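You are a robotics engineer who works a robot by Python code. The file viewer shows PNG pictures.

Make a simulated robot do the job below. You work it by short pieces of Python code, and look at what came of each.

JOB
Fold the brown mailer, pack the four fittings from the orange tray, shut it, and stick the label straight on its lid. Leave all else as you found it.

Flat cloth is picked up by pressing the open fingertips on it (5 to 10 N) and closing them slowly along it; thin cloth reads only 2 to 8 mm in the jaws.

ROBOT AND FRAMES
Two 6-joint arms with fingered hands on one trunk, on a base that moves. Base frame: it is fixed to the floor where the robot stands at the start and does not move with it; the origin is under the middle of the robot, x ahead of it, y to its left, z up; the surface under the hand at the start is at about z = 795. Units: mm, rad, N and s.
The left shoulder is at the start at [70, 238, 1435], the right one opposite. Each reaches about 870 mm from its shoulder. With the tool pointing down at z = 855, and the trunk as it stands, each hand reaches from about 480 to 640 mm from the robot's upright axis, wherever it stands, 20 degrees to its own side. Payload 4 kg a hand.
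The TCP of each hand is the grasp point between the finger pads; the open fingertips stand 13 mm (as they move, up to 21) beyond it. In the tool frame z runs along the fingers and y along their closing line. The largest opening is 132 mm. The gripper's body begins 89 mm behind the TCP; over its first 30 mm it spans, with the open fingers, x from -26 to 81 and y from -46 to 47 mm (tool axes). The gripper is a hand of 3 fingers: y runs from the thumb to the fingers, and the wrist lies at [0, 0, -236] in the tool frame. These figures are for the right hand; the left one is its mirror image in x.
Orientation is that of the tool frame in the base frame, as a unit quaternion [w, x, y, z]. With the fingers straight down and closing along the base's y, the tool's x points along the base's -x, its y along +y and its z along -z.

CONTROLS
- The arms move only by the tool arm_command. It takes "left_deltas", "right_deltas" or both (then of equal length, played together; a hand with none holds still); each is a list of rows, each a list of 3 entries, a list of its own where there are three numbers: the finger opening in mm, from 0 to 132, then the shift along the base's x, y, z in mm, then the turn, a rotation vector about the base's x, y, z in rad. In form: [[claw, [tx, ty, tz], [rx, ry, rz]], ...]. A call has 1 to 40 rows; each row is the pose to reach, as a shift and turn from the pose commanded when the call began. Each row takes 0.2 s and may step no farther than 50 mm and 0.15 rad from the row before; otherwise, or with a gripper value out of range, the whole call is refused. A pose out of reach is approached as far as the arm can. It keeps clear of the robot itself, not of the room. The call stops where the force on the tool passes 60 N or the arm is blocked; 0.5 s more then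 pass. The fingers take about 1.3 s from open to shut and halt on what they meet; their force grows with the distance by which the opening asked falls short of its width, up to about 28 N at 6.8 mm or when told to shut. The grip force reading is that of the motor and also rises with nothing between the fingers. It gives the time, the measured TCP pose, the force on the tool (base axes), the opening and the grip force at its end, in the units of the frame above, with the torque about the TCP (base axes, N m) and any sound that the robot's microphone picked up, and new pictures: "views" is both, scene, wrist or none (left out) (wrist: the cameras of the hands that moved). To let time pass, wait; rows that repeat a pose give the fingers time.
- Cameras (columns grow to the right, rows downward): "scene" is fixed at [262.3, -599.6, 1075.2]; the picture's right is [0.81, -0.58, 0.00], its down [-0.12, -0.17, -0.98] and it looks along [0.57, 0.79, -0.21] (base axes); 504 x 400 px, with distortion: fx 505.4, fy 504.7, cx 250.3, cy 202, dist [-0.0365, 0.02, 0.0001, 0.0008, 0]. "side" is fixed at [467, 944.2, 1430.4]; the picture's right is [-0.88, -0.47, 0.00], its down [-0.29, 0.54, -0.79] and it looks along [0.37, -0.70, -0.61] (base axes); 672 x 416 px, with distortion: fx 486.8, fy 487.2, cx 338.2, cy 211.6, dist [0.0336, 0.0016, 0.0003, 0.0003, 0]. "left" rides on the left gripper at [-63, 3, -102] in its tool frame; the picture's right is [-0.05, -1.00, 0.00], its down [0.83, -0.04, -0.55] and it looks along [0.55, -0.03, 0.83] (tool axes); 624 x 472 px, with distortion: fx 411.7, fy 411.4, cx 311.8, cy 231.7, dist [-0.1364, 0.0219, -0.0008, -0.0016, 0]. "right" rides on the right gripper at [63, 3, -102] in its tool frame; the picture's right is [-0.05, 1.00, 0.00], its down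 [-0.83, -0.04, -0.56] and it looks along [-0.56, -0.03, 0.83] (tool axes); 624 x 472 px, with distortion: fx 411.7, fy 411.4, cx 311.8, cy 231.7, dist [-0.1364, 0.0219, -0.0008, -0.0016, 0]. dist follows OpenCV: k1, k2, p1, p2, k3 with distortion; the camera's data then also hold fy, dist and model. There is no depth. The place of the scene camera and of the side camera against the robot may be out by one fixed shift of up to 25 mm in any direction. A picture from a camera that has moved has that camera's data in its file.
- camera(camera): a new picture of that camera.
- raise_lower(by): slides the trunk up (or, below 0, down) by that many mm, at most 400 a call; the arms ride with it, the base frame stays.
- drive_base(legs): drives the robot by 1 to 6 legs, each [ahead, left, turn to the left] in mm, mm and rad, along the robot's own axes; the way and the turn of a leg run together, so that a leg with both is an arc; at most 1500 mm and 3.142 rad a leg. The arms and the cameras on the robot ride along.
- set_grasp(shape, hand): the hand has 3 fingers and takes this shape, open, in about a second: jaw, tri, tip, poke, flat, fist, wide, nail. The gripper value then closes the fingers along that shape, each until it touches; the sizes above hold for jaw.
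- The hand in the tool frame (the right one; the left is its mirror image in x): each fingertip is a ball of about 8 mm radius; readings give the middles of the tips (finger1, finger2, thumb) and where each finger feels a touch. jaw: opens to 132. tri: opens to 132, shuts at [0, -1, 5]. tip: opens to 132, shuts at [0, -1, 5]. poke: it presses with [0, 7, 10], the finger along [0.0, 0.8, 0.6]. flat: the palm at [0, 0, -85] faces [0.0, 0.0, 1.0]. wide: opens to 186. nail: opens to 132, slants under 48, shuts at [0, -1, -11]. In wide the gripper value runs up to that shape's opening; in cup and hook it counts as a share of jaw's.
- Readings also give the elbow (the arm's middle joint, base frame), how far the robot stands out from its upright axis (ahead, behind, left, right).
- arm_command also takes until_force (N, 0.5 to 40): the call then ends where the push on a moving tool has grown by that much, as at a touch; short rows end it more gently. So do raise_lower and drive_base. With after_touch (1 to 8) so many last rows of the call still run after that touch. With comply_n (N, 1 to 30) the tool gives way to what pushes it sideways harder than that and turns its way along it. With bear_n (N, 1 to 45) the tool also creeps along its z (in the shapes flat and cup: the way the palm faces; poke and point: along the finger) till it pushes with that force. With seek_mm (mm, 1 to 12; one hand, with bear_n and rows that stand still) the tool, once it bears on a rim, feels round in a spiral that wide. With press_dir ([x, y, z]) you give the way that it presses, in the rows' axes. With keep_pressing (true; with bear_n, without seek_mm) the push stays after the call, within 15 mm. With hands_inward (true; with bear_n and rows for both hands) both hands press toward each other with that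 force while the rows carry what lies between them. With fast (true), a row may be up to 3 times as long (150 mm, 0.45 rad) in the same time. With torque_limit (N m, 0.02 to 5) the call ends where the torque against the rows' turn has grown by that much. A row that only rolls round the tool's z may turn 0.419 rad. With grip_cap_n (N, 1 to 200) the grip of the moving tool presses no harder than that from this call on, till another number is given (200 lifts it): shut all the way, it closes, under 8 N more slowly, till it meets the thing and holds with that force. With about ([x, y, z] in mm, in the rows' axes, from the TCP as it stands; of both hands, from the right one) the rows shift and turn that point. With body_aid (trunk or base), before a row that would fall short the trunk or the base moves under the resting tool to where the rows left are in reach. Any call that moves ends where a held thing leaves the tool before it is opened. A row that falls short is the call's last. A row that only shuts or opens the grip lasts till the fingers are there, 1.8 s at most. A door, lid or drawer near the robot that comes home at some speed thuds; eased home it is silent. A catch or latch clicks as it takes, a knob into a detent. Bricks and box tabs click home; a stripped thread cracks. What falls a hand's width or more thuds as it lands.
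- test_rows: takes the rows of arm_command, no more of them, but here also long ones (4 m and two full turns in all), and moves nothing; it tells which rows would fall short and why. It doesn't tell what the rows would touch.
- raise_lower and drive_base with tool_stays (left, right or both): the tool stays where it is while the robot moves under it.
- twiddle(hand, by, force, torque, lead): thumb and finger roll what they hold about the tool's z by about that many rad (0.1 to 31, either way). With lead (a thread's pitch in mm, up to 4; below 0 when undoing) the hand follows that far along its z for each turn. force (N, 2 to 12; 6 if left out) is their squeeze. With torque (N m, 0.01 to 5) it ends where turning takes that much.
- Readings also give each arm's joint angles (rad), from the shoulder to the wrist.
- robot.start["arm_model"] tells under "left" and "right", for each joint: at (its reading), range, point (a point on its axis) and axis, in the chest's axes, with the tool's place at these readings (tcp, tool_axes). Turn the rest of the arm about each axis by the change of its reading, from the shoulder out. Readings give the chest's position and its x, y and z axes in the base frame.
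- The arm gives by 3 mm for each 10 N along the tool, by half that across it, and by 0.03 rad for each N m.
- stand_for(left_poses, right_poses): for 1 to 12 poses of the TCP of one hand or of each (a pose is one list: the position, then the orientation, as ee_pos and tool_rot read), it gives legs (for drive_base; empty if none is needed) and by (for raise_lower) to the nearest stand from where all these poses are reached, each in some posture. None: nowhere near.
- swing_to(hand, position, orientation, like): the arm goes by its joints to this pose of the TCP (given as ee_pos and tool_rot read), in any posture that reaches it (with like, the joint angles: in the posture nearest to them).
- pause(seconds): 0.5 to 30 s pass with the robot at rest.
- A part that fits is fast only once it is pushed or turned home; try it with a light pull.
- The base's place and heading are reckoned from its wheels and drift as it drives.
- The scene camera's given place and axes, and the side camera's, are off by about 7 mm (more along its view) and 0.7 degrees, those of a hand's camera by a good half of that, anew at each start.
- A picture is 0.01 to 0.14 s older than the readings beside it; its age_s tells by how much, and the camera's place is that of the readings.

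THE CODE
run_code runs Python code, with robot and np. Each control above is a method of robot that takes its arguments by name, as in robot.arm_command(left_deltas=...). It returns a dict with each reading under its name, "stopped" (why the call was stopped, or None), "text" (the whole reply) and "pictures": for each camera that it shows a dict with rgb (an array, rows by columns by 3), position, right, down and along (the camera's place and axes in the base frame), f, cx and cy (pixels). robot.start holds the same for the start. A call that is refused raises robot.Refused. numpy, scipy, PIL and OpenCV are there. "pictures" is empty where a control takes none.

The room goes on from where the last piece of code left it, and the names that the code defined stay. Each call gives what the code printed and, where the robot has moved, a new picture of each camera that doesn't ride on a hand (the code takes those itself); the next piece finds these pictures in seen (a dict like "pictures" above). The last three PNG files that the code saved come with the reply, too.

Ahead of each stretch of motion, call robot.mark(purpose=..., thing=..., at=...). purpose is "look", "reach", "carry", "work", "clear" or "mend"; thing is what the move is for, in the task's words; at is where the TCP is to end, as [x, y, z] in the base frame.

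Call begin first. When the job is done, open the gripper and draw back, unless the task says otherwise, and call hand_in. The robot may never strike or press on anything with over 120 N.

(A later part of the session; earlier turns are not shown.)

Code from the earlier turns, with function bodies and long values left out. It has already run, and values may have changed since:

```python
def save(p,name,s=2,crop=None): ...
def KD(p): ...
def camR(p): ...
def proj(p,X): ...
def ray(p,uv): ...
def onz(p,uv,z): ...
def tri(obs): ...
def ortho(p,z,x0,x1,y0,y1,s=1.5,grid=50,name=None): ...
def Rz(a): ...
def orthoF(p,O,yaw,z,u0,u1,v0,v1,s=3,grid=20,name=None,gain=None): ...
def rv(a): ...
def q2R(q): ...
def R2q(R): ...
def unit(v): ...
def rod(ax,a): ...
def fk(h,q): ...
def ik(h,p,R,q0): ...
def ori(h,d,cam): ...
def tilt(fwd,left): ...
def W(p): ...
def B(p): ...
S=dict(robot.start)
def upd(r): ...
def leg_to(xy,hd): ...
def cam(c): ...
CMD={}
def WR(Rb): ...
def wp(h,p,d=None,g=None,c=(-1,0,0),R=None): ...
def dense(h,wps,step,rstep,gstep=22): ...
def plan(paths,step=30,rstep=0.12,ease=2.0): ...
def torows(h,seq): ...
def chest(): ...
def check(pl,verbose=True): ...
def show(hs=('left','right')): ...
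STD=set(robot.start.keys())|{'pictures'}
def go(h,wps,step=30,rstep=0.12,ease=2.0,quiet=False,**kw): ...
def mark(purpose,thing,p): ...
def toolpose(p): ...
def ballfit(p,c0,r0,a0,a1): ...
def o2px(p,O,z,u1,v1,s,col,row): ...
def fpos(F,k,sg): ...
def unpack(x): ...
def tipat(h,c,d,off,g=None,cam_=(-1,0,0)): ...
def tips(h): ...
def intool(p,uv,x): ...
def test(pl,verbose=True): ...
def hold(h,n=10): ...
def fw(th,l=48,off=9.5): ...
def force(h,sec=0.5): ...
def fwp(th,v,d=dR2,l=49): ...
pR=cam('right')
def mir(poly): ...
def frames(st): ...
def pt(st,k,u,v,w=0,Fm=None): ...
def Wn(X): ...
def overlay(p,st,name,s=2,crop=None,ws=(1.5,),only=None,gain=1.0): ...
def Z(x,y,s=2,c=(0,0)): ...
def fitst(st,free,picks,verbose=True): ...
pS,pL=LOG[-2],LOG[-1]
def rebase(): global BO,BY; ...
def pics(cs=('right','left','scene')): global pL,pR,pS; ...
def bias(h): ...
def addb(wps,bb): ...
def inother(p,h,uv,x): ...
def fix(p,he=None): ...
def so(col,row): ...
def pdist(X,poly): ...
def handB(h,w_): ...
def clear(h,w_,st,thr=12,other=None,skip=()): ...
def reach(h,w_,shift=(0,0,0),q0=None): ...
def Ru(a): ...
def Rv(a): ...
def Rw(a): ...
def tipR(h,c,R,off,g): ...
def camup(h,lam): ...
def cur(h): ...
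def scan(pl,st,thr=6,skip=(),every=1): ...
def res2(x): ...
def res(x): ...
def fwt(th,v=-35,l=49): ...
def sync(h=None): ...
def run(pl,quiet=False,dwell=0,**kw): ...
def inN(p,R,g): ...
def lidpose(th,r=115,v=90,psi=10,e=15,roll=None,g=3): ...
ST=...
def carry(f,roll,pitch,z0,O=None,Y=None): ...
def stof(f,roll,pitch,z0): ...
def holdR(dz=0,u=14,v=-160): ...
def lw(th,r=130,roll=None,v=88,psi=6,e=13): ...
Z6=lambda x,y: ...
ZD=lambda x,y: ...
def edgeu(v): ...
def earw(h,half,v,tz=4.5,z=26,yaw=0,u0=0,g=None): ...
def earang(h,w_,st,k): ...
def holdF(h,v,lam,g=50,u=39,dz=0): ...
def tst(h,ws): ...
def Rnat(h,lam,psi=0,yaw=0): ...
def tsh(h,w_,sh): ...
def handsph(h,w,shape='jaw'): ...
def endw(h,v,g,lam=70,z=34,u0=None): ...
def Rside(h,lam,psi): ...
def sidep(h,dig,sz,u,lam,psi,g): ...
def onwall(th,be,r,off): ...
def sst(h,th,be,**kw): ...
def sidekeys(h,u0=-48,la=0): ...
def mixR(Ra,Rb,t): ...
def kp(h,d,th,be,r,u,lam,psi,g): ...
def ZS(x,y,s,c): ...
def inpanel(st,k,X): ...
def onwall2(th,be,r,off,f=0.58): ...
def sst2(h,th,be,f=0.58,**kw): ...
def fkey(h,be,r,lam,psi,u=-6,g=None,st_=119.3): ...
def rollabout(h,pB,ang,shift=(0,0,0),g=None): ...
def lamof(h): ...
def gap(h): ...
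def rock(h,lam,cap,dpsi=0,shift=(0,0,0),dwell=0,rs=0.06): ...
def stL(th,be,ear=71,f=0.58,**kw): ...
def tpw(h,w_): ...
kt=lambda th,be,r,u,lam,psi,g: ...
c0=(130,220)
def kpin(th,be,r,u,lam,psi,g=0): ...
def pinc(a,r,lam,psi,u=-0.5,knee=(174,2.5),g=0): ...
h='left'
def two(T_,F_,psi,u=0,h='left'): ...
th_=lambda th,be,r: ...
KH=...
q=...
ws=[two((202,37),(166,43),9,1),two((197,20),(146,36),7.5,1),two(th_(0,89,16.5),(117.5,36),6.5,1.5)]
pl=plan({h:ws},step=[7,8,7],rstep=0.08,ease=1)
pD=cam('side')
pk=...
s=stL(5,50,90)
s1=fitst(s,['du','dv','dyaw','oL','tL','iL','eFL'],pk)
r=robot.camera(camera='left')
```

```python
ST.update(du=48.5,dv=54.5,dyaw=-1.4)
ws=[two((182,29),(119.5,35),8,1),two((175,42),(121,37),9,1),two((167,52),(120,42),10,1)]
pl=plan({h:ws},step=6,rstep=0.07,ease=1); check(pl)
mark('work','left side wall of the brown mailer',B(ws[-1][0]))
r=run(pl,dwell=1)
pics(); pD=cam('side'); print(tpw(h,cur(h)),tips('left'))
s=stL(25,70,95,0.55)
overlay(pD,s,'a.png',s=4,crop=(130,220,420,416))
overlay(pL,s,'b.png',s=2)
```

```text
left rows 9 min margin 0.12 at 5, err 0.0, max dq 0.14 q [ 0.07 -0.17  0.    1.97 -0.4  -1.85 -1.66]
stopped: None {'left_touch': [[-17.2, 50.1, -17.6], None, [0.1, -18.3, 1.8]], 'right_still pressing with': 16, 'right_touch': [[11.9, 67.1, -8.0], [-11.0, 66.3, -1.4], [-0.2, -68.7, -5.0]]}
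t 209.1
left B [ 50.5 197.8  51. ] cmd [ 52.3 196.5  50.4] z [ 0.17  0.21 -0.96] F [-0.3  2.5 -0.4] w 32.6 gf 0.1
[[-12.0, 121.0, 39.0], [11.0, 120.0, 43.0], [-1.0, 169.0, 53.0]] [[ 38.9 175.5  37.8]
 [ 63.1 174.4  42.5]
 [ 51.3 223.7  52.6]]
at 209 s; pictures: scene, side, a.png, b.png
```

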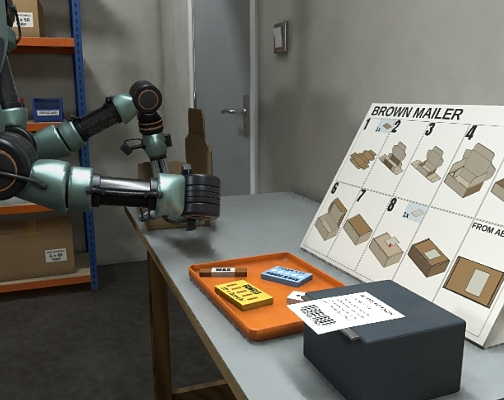

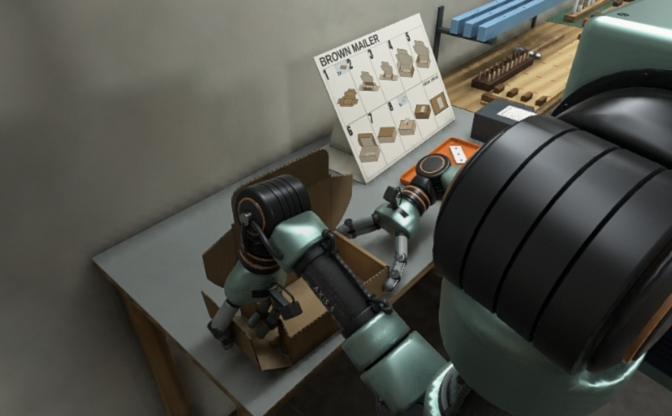

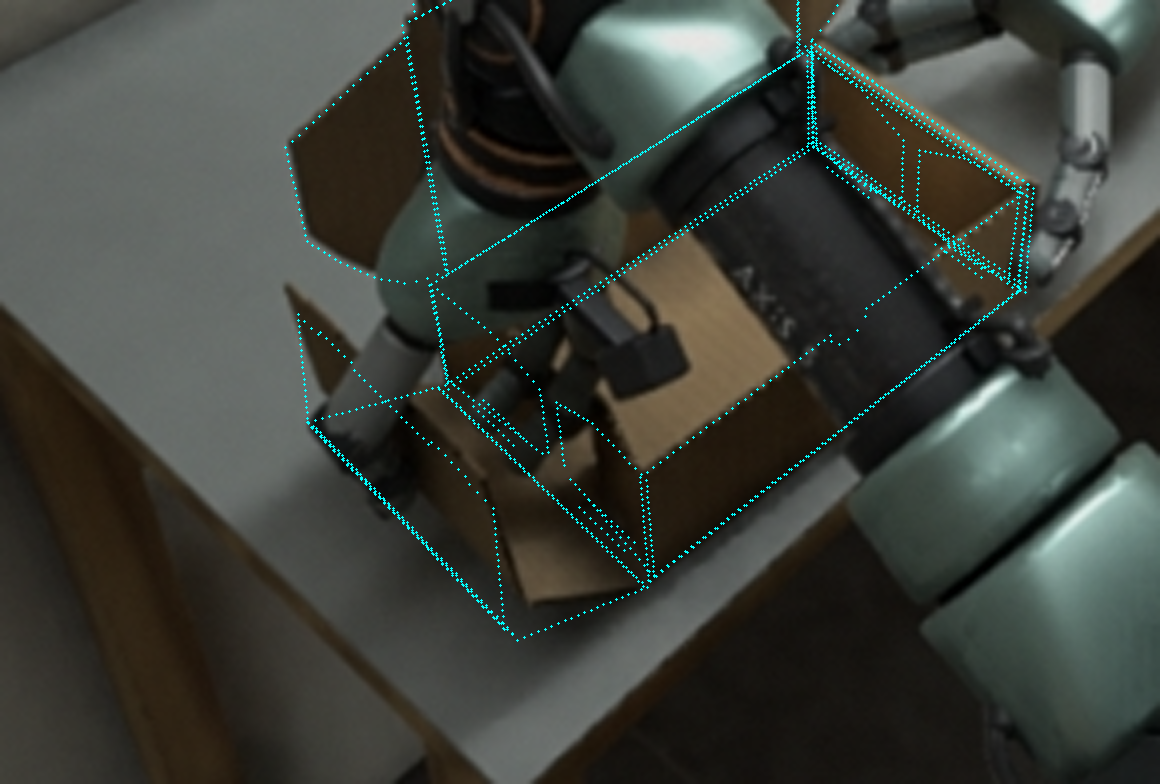

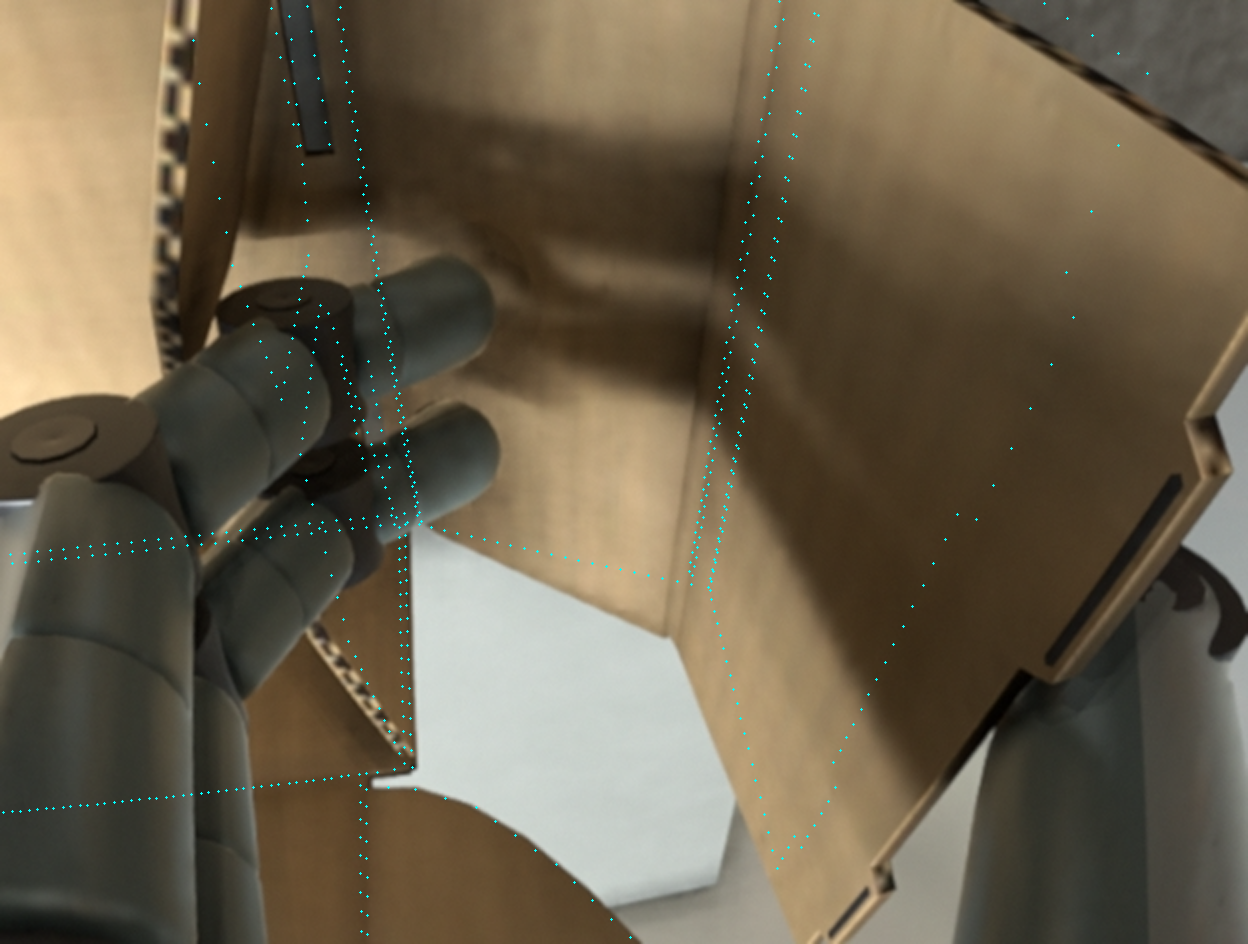

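```python
pk=[(pD,'F',(-128.8,105.5,0),ZS(642,472,4,c0)),(pD,'oR',(-67.7,-172.2,0),ZS(1034,187,4,c0)),(pD,'oL',(-67.7,172.2,0),ZS(533,603,4,c0)),(pD,'iL',(60.6,239,0),ZS(286,286,4,c0)),(pD,'iL',(-60.6,239,0),ZS(486,480,4,c0)),
(pD,'wL',(232.8,150.8,0),ZS(287,146,4,c0)),(pD,'wL',(186,150.8,0),ZS(305,240,4,c0)),
(pL,'iL',(-47,239,1.5),Z(1187,421)),(pL,'iL',(-23,239,1.5),Z(1022,670)),(pL,'iL',(23,239,1.5),Z(872,865)),
(pL,'oL',(67.7,172.2,1.5),Z(666,637)),(pL,'oL',(67.7,109,1.5),Z(418,524)),(pL,'Bk',(128.8,105.5,0),Z(413,768)),
(pL,'oL',((-60,172.2,1.5),(60,172.2,1.5)),Z(752,10)),(pL,'eFL',(-124.5,141,0),Z(168,300)),(pL,'floor',(-21.3,104.3,1.5),Z(333,153)),(pL,'floor',(-21.3,99.3,1.5),Z(305,154)),
(pL,'wL',((133,106,1.5),(138,116,1.5)),Z(470,802))]
s=stL(38,42,100); s.pop('roll',None)
s1=fitst(s,['du','dv','dyaw','oL','tL','iL','eFL','Bk'],pk)
overlay(pL,s1,'b.png',s=2)
print(inpanel(s1,'iL',tips('left')[2]),inpanel(s1,'oL',tips('left')[2]))
```

```text
{'du': 50.6, 'dv': 54.4, 'dyaw': -1.1, 'oL': 39.4, 'tL': 46.6, 'iL': -1.0, 'eFL': 107.2, 'Bk': 91.8} res [ -0.3   1.   -0.7  -1.2  -0.6  -0.1   0.    0.5  -0.4   0.    0.1   1.2
   0.6   0.7  -0.6   0.3   3.7  -5.2  -0.8   5.3   0.4   3.1   0.6   2.
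   0.5   0.9   0.6   0.2 -13.7  -1.9  -0.1  -3.9   0.6  -0.5]
[ -2.5 184.2 -10.6] [ -2.5 188.    1.3]
at 209 s; pictures: b.png
```

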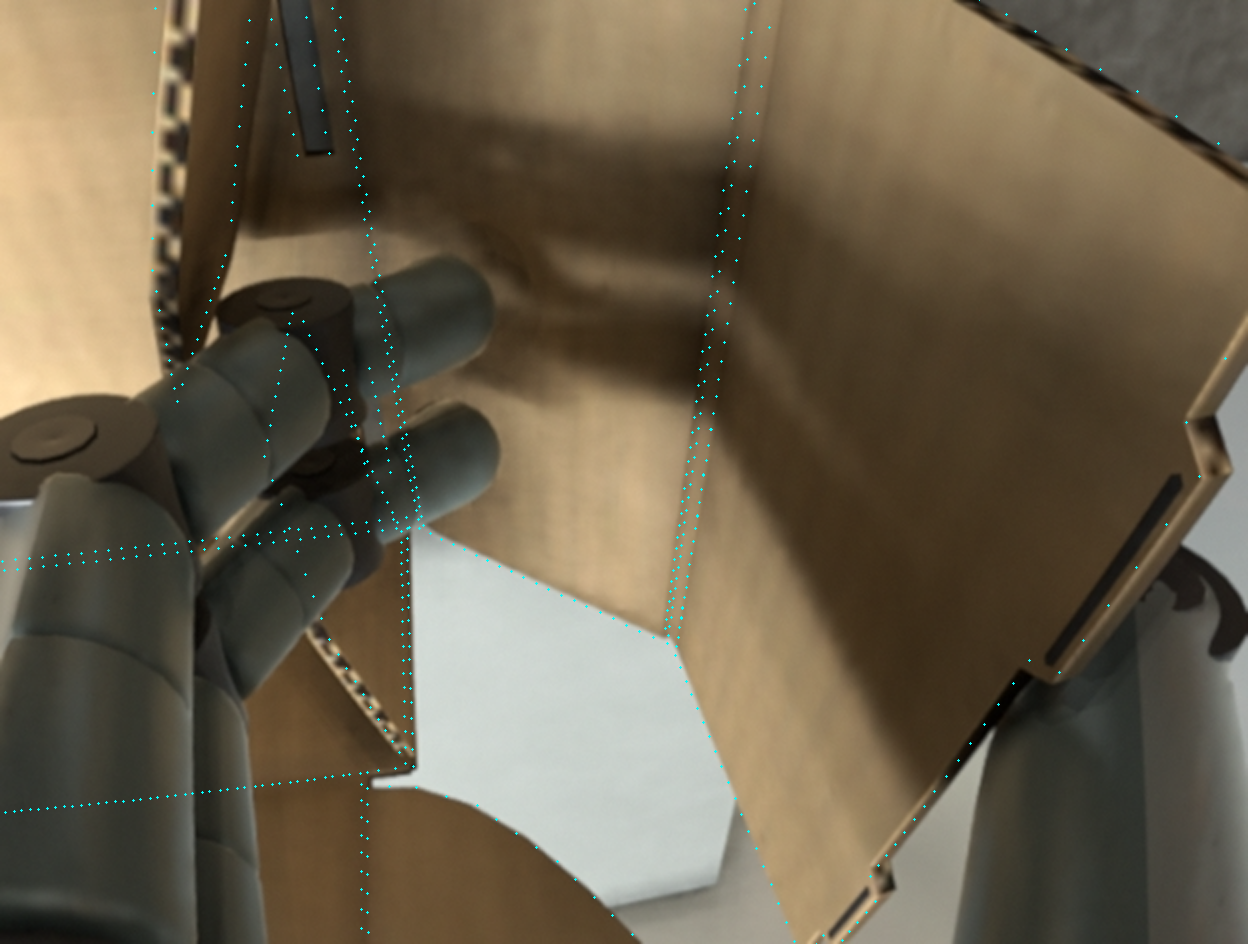

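```python
ST.update(du=49.5,dv=54.4,dyaw=-1.1)
p0,R0=np.array(S['right_ee_pos']),CMD['right'][1]
mark('work','front and back walls of the brown mailer',B(p0))
r=upd(robot.arm_command(right_deltas=[[133,[0,0,1.5],[0,0,0]]]*3,grip_cap_n=6)); CMD['right'][2]=133; sync()
print({k:v for k,v in r.items() if k not in STD and 'joints allow' not in k},r['stopped']); show(); print(tips('right'))
pics(); pD=cam('side'); s=dict(s1); s['Bk']=90
overlay(pD,s,'a.png',s=4,crop=(130,130,420,416))
overlay(pL,s,'b.png',s=2)
```

```text
{'left_mean force': [0.52, 2.13, 0.27], 'left_touch': [[-16.3, 47.8, -17.6], [15.0, 46.6, -6.9], [-0.1, -15.7, 1.6]], 'right_mean force': [-0.45, -1.76, 0.74], 'right_touch': [[13.5, 67.2, -15.5], [-11.1, 67.2, -6.8], [1.5, -68.5, -6.4]]} None
left B [ 52.  197.3  50.1] cmd [ 52.  196.9  50.1] z [ 0.17  0.21 -0.96] F [0.3 2.5 0.4] w 28.8 gf 0.1
right B [ 45.3 -47.1  23.7] cmd [ 45.4 -46.4  23.5] z [-0.    0.94 -0.34] F [-0.6 -2.4  0.3] w 134.7 gf 6.2
[[124.1 -40.   33.5]
 [121.7 -47.2  11.1]
 [-32.9 -44.3  22.5]]
at 210 s; pictures: scene, side, a.png, b.png
```

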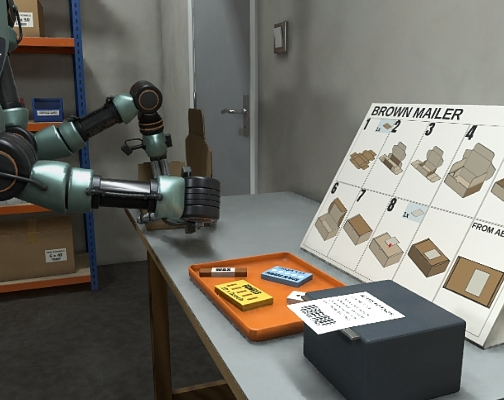

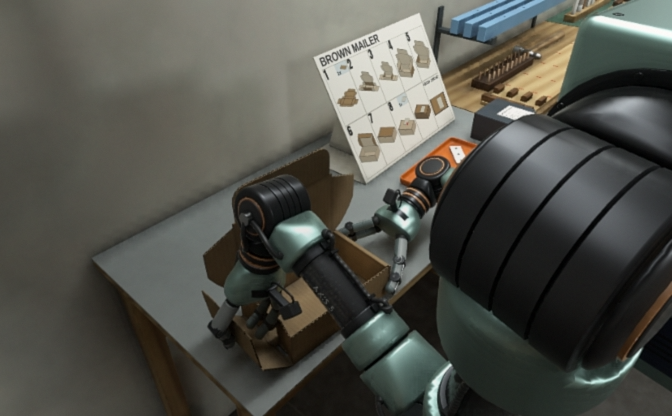

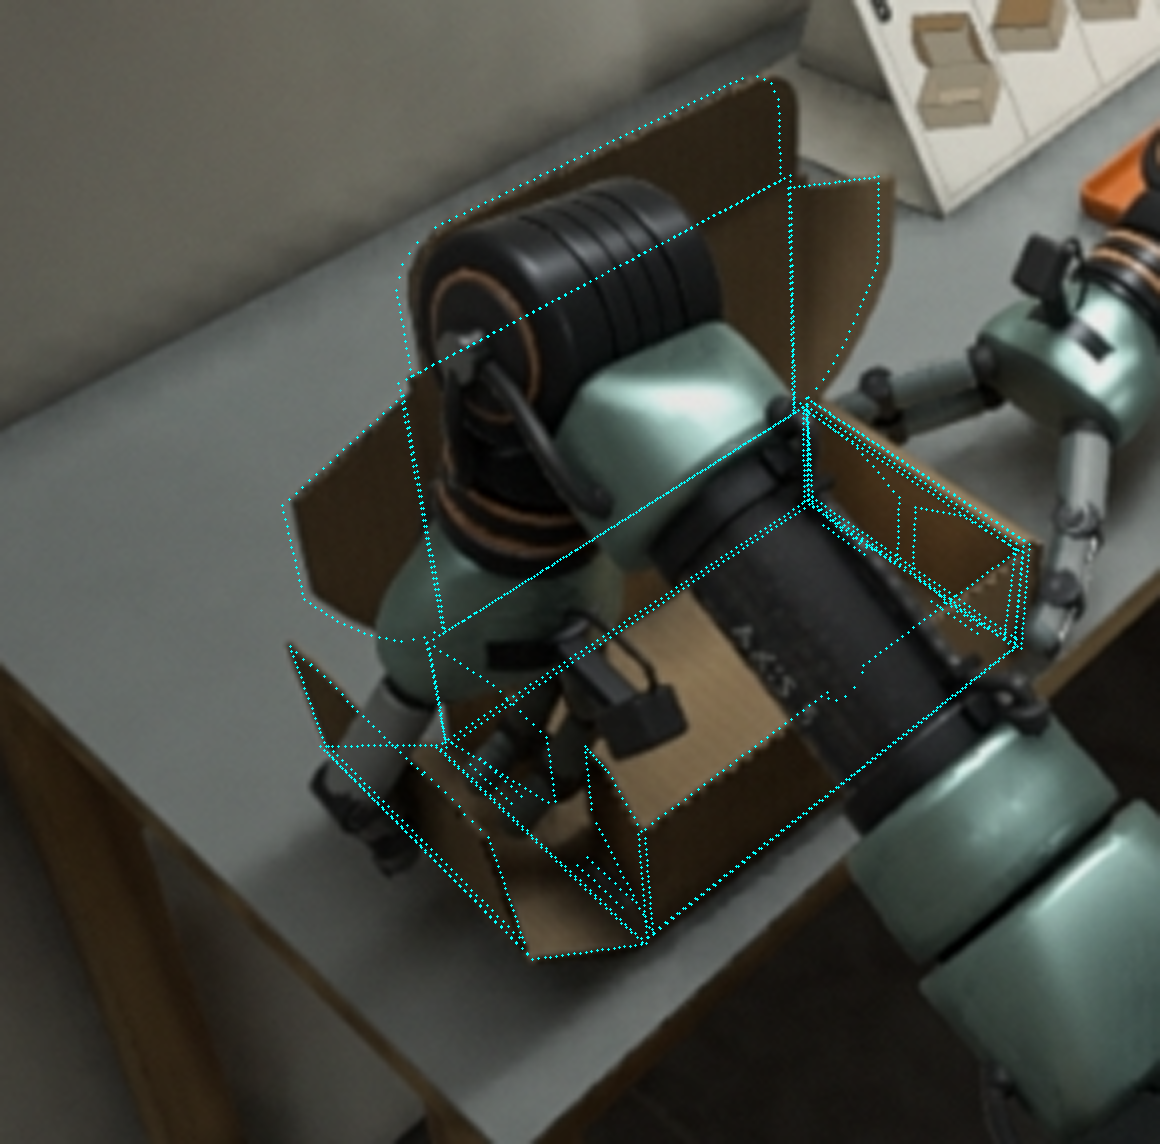

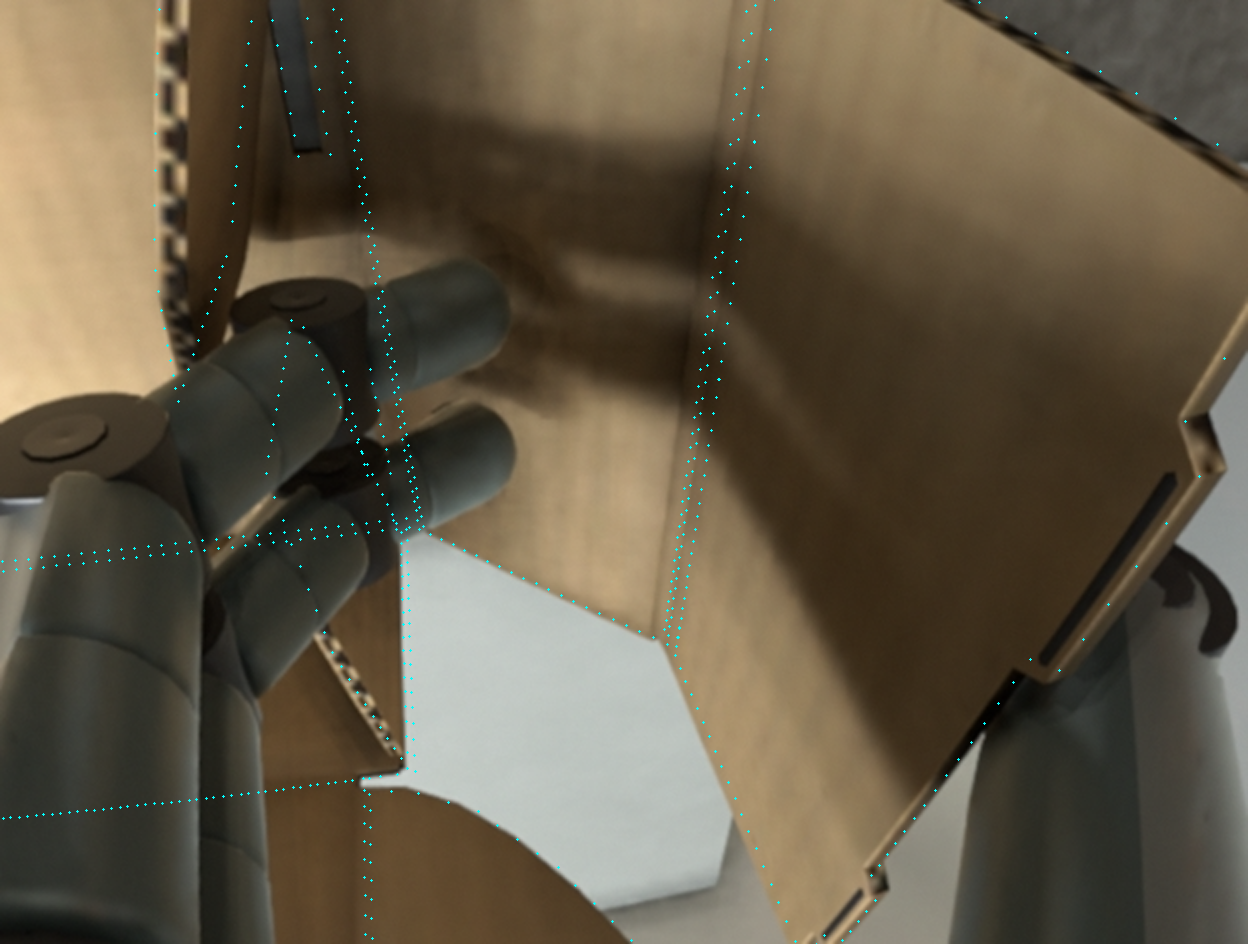

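```python
c1=(130,130)
pk=[(pD,'F',(-128.8,105.5,0),ZS(642,830,4,c1)),(pD,'oR',(-67.7,-172.2,0),ZS(1041,546,4,c1)),(pD,'oL',(-67.7,172.2,0),ZS(533,959,4,c1)),(pD,'iL',(60.6,239,0),ZS(289,644,4,c1)),
(pD,'wL',(232.8,150.8,0),ZS(290,500,4,c1)),(pD,'wL',(186,150.8,0),ZS(309,594,4,c1)),(pD,'wR',(232.8,-150.8,0),ZS(895,176,4,c1)),(pD,'wR',(186,-150.8,0),ZS(893,268,4,c1)),
(pD,'flap',((314.5,-60,0),(314.5,60,0)),ZS(600,156,4,c1)),(pD,'flap',((270,-92,0),(290,-92,0)),ZS(799,130,4,c1)),(pD,'floor',((-68,-50,-1.5),(-68,50,-1.5)),ZS(760,872,4,c1)),
(pL,'iL',(-47,239,1.5),Z(1180,417)),(pL,'iL',(-23,239,1.5),Z(1015,670)),(pL,'iL',(23,239,1.5),Z(866,866)),
(pL,'oL',(67.7,172.2,1.5),Z(653,638)),(pL,'oL',(67.7,109,1.5),Z(410,530)),(pL,'Bk',(128.8,105.5,0),Z(404,768)),
(pL,'oL',((-60,172.2,1.5),(60,172.2,1.5)),Z(737,10)),(pL,'floor',(-21.3,104.3,1.5),Z(322,151)),(pL,'floor',(-21.3,99.3,1.5),Z(295,152)),
(pL,'wL',((133,106,1.5),(138,116,1.5)),Z(460,803)),(pL,'wL',((138,116,1.5),(150,128,1.5)),Z(570,880))]
s2=fitst(s1,['du','dv','dyaw','oL','tL','Bk','lid','F'],pk)
for k,p_ in (('wL',(150,128,1.5)),('wL',(186,150.8,1.5)),('wL',(133,106,1.5))):
    X=pt(s2,k,*p_); print(inpanel(s2,'floor',X))
```

```text
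{'du': 48.9, 'dv': 52.9, 'dyaw': -1.6, 'oL': 39.2, 'tL': 46.2, 'Bk': 92.3, 'lid': -1.4, 'F': 91.0} res [-0.5  0.6 -0.9 -0.5 -0.1  0.7  0.1  0.7  0.3  1.7  0.8  1.4 -1.   0.9
 -1.2 -0.6  0.2  1.6 -2.  -0.3  0.6  3.8 -6.5 -1.7  4.4  2.   3.  -0.3
 -1.1 -1.4  0.3  4.  -0.6 -0.3 -3.2  0.2 -0.2  0.2]
[ 62.2 128.   83.4]
[ 61.6 150.8 119.4]
[ 62.4 106.   66.4]
at 210 s; pictures: none, as the robot has not moved
```

```python
ST.update(du=48.9,dv=53.0,dyaw=-1.5,Bk=91,F=90.5)
d_=lambda a:np.array([np.cos(np.radians(a)),np.sin(np.radians(a))]); n_=lambda a:np.array([np.sin(np.radians(a)),-np.cos(np.radians(a))])
knee=lambda th:np.array([109,1.5])+63.2*d_(th)
KE=[(knee(41)+11*d_(87)+10.3*n_(87),(122,62),10,41),(knee(51)+7*d_(97)+10.3*n_(97),(98,88),10,51),(knee(64)+2*d_(110)+10.3*n_(110),(70,108),11,64),(knee(77)+10.3*n_(100),(54,122),12,77),(knee(90)+[10.3,-4],(56,132),13,90)]
q=None
for T_,F_,psi,a in KE:
    w_=two(T_,F_,psi,-2); q,er,m=reach(h,w_,q0=q); s=stL(a,46,88,1.0)
    print(np.round(T_),F_,'g',round(w_[2]),q[1],q[5],tst(h,[w_])[:80],clear(h,w_,s,14,cur('right')))
ws=[two(T_,F_,psi,-2) for T_,F_,psi,a in KE]
pl=plan({h:ws},step=12,rstep=0.09,ease=1.5); check(pl)
for w_ in pl[h]: print(tpw(h,w_)[1:],end=' ')
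```

```text
[168.  53.] (122, 62) g 29 0.27 -1.84 ok {'eBL': (11, 'f2_0tip'), 'eFL': (7, 'f1_0tip'), 'oL': (5, 'th_0tip'), 'tL': (0, 'th_0tip'), 'iL': (-1, 'th_0tip')}
[158.  59.] (98, 88) g 50 0.47 -1.64 ok {'oL': (2, 'th_0tip'), 'tL': (-1, 'th_0tip'), 'iL': (-1, 'th_0tip')}
[146.  64.] (70, 108) g 71 0.46 -1.61 ok {'oL': (0, 'th_0tip'), 'tL': (-1, 'th_0tip'), 'iL': (0, 'th_0tip')}
[133.  65.] (54, 122) g 81 0.48 -1.53 ok {'oL': (-1, 'th_0tip'), 'tL': (-1, 'th_0tip'), 'iL': (3, 'th_0tip')}
[119.  61.] (56, 132) g 78 0.57 -1.31 ok {'eBL': (10, 'th_0tip'), 'eFL': (8, 'th_0tip'), 'oL': (-1, 'th_0tip'), 'tL': (1, 'th_0tip'), 'iL': (7, 'th_0tip')}
left rows 15 min margin 0.09 at 2, err 0.0, max dq 0.19 q [-0.08  0.57  0.    1.93  1.32 -1.31 -1.21]
[[12.0, 122.0, 43.0], [-0.0, 169.0, 51.0]] [[12.0, 122.0, 47.0], [-1.0, 169.0, 51.0]] [[11.0, 122.0, 51.0], [-1.0, 169.0, 51.0]] [[11.0, 122.0, 56.0], [-1.0, 169.0, 52.0]] [[10.0, 122.0, 62.0], [-2.0, 168.0, 53.0]] [[10.0, 118.0, 68.0], [-2.0, 168.0, 54.0]] [[10.0, 111.0, 76.0], [-2.0, 165.0, 56.0]] [[10.0, 102.0, 86.0], [-2.0, 160.0, 58.0]] [[10.0, 90.0, 95.0], [-2.0, 155.0, 60.0]] [[10.0, 76.0, 105.0], [-2.0, 149.0, 63.0]] [[10.0, 62.0, 116.0], [-2.0, 140.0, 65.0]] [[10.0, 54.0, 125.0], [-2.0, 132.0, 65.0]] [[10.0, 54.0, 129.0], [-2.0, 126.0, 63.0]] [[10.0, 56.0, 133.0], [-2.0, 121.0, 61.0]] [[10.0, 57.0, 133.0], [-2.0, 119.0, 61.0]]
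at 210 s; pictures: scene, side
```

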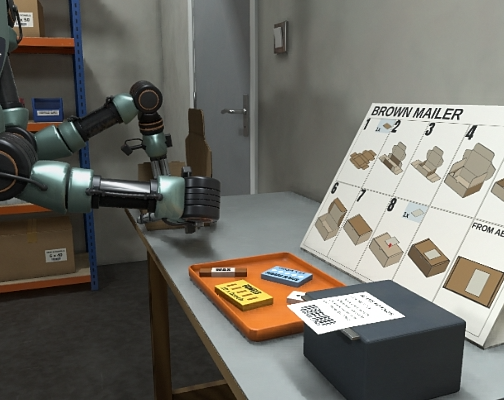

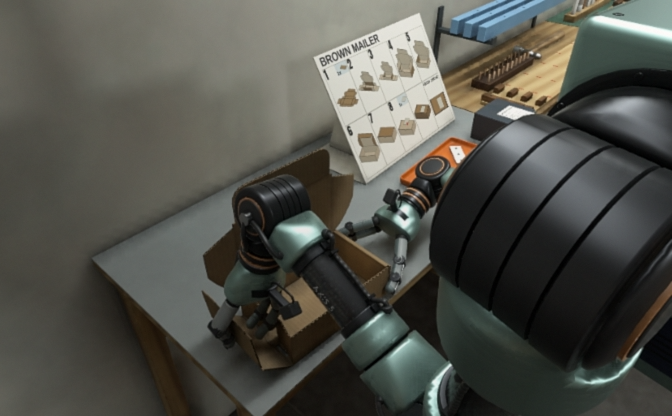

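```python
pl=plan({h:ws[:4]},step=12,rstep=0.09,ease=1.5); check(pl)
mark('work','left side wall of the brown mailer',B(ws[3][0]))
r=run(pl,until_force=6)
pics(); pD=cam('side'); print(tpw(h,cur(h)),tips('left')); show(['right'])
s=stL(77,46,88,1.0)
overlay(pD,s,'a.png',s=4,crop=(130,130,420,416))
overlay(pL,s,'b.png',s=2)
```

```text
left rows 13 min margin 0.09 at 2, err 0.0, max dq 0.18 q [-0.01  0.48  0.    2.01  1.03 -1.53 -1.12]
stopped: None {'left_touch': [None, None, [-0.9, -45.2, 9.0]], 'right_touch': [[12.8, 66.7, -15.0], [-11.0, 66.8, -5.7], [0.9, -68.4, -6.8]]}
t 214.3
left B [ 47.9 149.2  96.9] cmd [ 48.6 148.3  96.8] z [ 0.19 -0.58 -0.79] F [-0.7  1.9  1.4] w 80.8 gf 0.1
[[-15.0, 53.0, 119.0], [9.0, 55.0, 124.0], [-2.0, 134.0, 65.0]] [[ 35.9 106.3 118.5]
 [ 59.9 108.6 122.3]
 [ 50.4 187.5  64.2]]
right B [ 45.5 -46.7  23.8] cmd [ 45.4 -45.9  23.8] z [-0.    0.94 -0.34] F [ 0.8 -2.9 -0.9] w 134.8 gf 5.9
at 214 s; pictures: scene, side, a.png, b.png
```

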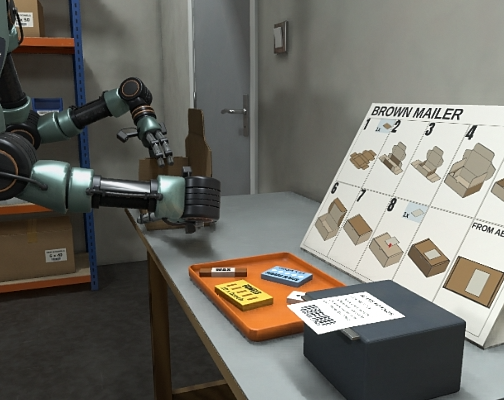

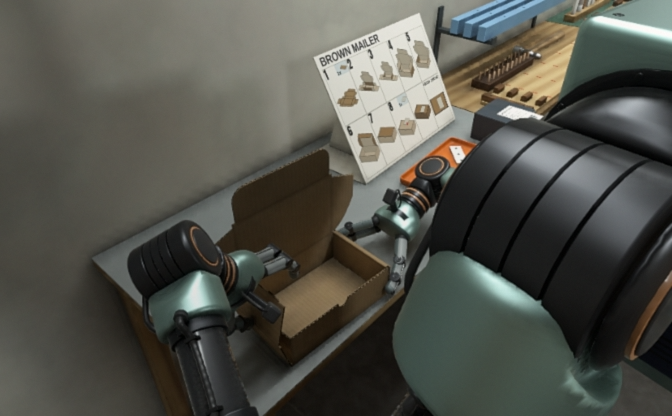

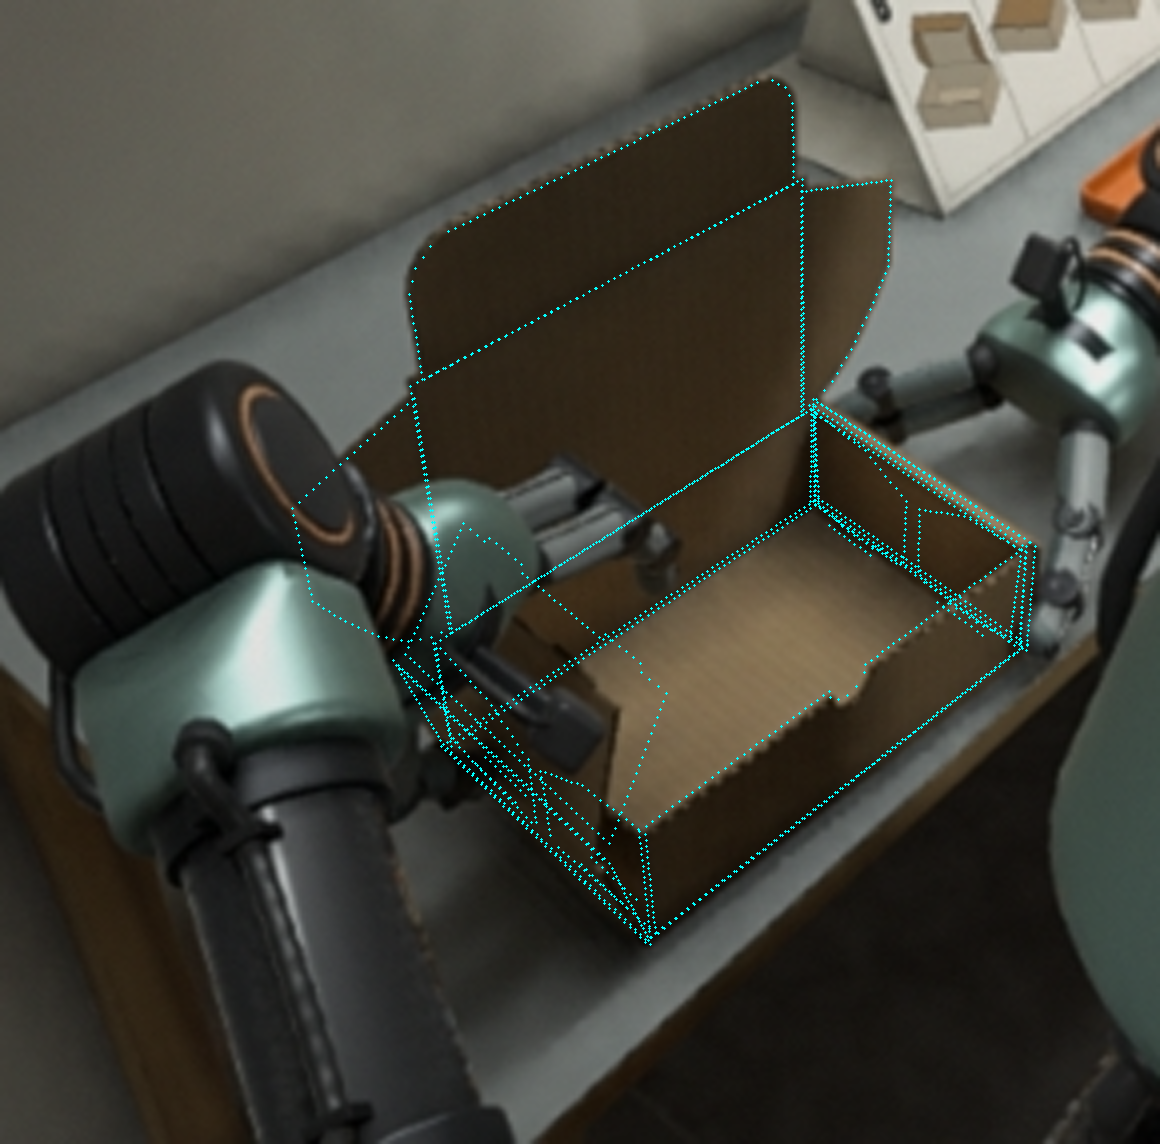

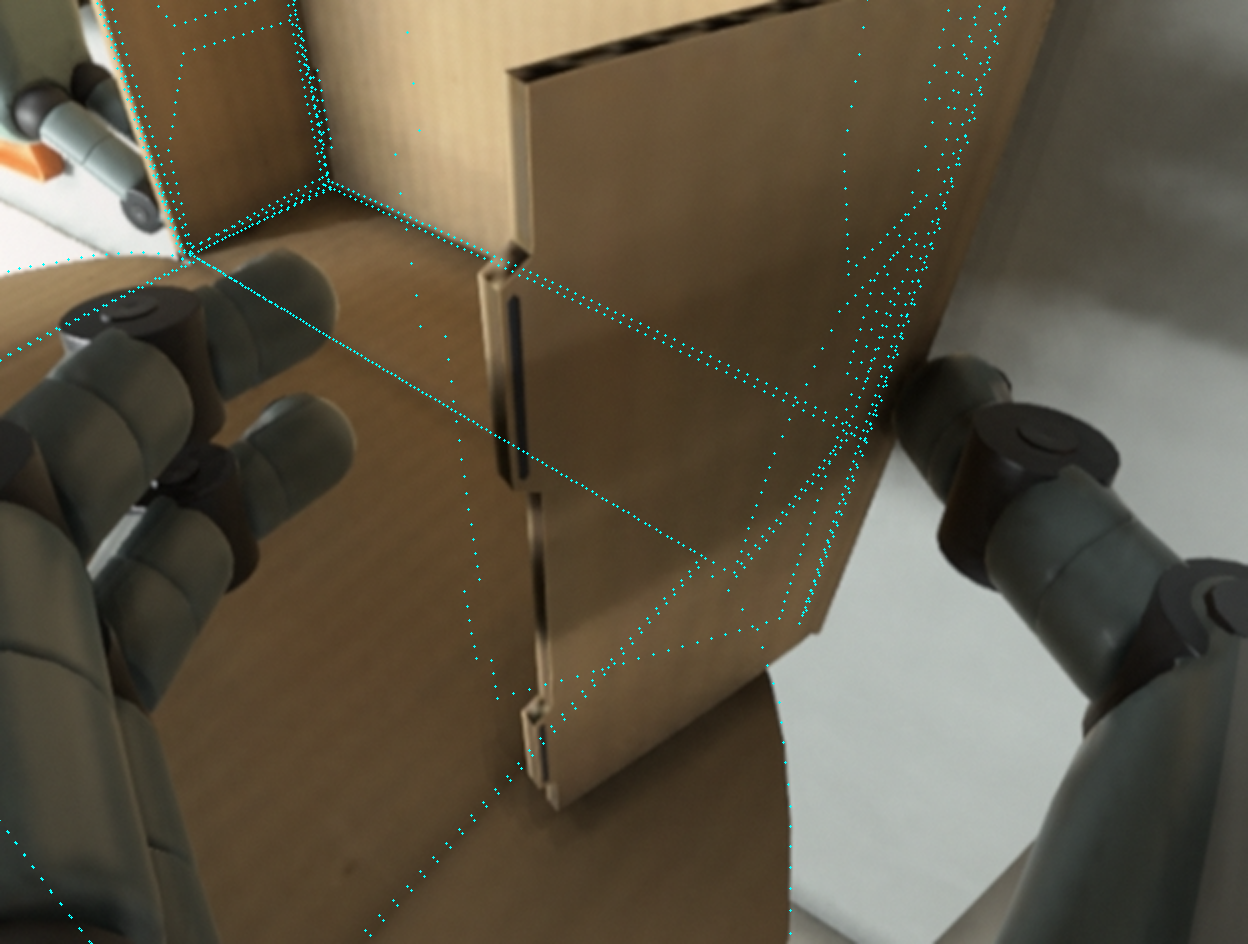

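```python
pk=[(pD,'F',(-128.8,105.5,0),ZS(642,829,4,c1)),(pD,'oR',(-67.7,-172.2,0),ZS(1038,544,4,c1)),(pD,'iL',(-60.6,239,0),ZS(617,710,4,c1)),(pD,'oL',(-67.7,172.2,0),ZS(602,850,4,c1)),
(pD,'wR',(232.8,-150.8,0),ZS(893,178,4,c1)),(pD,'flap',((314.5,-60,0),(314.5,60,0)),ZS(600,152,4,c1)),
(pL,'iL',(-60.6,239,-1.5),Z(527,82)),(pL,'iL',(60.6,239,-1.5),Z(558,810)),(pL,'iL',(-23,239,-1.5),Z(541,493)),(pL,'oL',(67.7,172.2,-1.5),Z(819,632)),(pL,'oL',((-60,172.2,-1.5),(60,172.2,-1.5)),Z(1050,10)),
(pL,'wL',((150,128,1.5),(167,140,1.5)),Z(791,830))]
s=stL(76,30,88,1.0)
s2=fitst(s,['du','dv','dyaw','oL','tL','Bk','F'],pk)
ST.update(du=s2['du'],dv=s2['dv'],dyaw=s2['dyaw'])
def ftw(be,r,zt,psi,u=-1,f=0.8,th=90,st_=119.3):
    F_=onwall2(th,be,r,9.0,f); return two((st_,zt),F_,psi,u)
ws=[two(knee(84)+10.3*n_(94),(62,140),12,-1),two((119.5,61),(82,147),12,-1),ftw(36,59,58,12,f=1),ftw(58,58,55,11,f=0.9),ftw(80,57,48,10),ftw(100,56,40,9,f=0.7)]
q=None
for w_,(a,b) in zip(ws,[(84,30),(90,30),(90,36),(90,58),(90,80),(90,100)]):
    q,er,m=reach(h,w_,q0=q); s=stL(a,b,88,0.9)
    print(tpw(h,w_),'g',round(w_[2]),q[1],q[5],tst(h,[w_])[:80],clear(h,w_,s,8,cur('right')))
```

```text
{'du': 50.1, 'dv': 53.0, 'dyaw': -1.5, 'oL': 75.7, 'tL': 30.3, 'Bk': 91.1, 'F': 90.4} res [-0.6  0.7 -0.8 -0.4 -0.2 -1.  -0.2  4.3 -1.6 -0.1  0.4  0.6  0.4 -0.1
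 -0.9  0.7 -6.8 -0.7  0.5 -2.3  0.3]
[[-13.0, 59.0, 138.0], [11.0, 63.0, 141.0], [-1.0, 126.0, 65.0]] g 81 0.61 -1.31 ok {'oL': (-1, 'th_0tip'), 'tL': (-1, 'th_0tip'), 'iL': (3, 'th_0tip')}
[[-13.0, 79.0, 146.0], [11.0, 83.0, 148.0], [-1.0, 120.0, 61.0]] g 77 0.64 -1.22 ok {'oL': (-1, 'th_0tip'), 'tL': (0, 'th_0tip'), 'iL': (6, 'th_0tip')}
[[-13.0, 78.0, 116.0], [11.0, 83.0, 119.0], [-1.0, 119.0, 58.0]] g 53 0.62 -1.24 ok {'eBL': (8, 'th_0tip'), 'eFL': (7, 'th_0tip'), 'oL': (-1, 'th_0tip'), 'tL': (2, 'th_0tip'), 'iL': (-4, 'f1_0tip')}
[[-13.0, 62.0, 101.0], [11.0, 66.0, 105.0], [-1.0, 119.0, 55.0]] g 56 0.5 -1.44 ok {'eBL': (5, 'th_0tip'), 'eFL': (4, 'th_0tip'), 'oL': (-1, 'th_0tip'), 'tL': (4, 'th_0tip'), 'iL': (-3, 'f1_0tip')}
[[-13.0, 53.0, 83.0], [11.0, 55.0, 86.0], [-1.0, 119.0, 48.0]] g 57 0.33 -1.65 ok {'eBL': (2, 'th_0tip'), 'eFL': (1, 'th_0tip'), 'oL': (-1, 'th_0tip'), 'iL': (-2, 'f1_0tip')}
[[-13.0, 51.0, 65.0], [11.0, 53.0, 68.0], [-1.0, 119.0, 40.0]] g 55 0.19 -1.78 ok {'eBL': (1, 'th_0tip'), 'eFL': (1, 'th_0tip'), 'oL': (-1, 'th_0tip'), 'iL': (0, 'f1_0tip')}
at 214 s; pictures: scene, side
```

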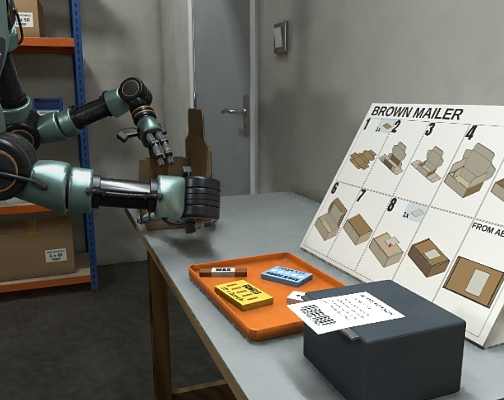

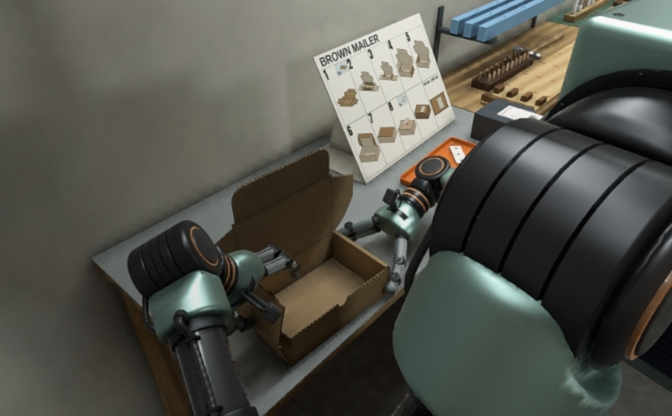

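```python
pl=plan({h:ws[:5]},step=11,rstep=0.08,ease=1.2); check(pl)
mark('work','left side wall of the brown mailer',B(ws[4][0]))
r=run(pl,until_force=7,grip_cap_n=14)
pics(); pD=cam('side'); print(tpw(h,cur(h)),tips('left')); show(['right'])
s=stL(90,80,88,0.8)
overlay(pD,s,'a.png',s=4,crop=(130,130,420,416))
overlay(pL,s,'b.png',s=2)
save(pR,'c.png',2)
```

```text
left rows 16 min margin 0.35 at 15, err 0.0, max dq 0.13 q [ 0.02  0.33  0.    1.97  0.82 -1.65 -1.19]
stopped: None {'left_touch': [[-9.8, 42.7, 13.9], [7.3, 32.1, 13.8], [-1.7, -29.2, 6.1]], 'right_touch': [[12.9, 67.1, -15.5], [-11.0, 67.0, -7.2], [1.0, -69.9, -6.0]]}
t 218.4
left B [ 51.6 141.7  72.8] cmd [ 50.7 141.4  70.1] z [ 0.17 -0.5  -0.85] F [1.6 1.5 3.5] w 56.0 gf 4.5
[[-12.0, 54.0, 85.0], [12.0, 56.0, 89.0], [-0.0, 119.0, 51.0]] [[ 40.  101.5  86.4]
 [ 63.5 112.7  87.2]
 [ 52.  170.4  52.6]]
right B [ 46.1 -47.8  23.8] cmd [ 46.3 -47.5  23.7] z [-0.    0.94 -0.34] F [-1.2 -0.9  0.3] w 136.6 gf 2.2
at 218 s; pictures: scene, side, a.png, b.png, c.png
```

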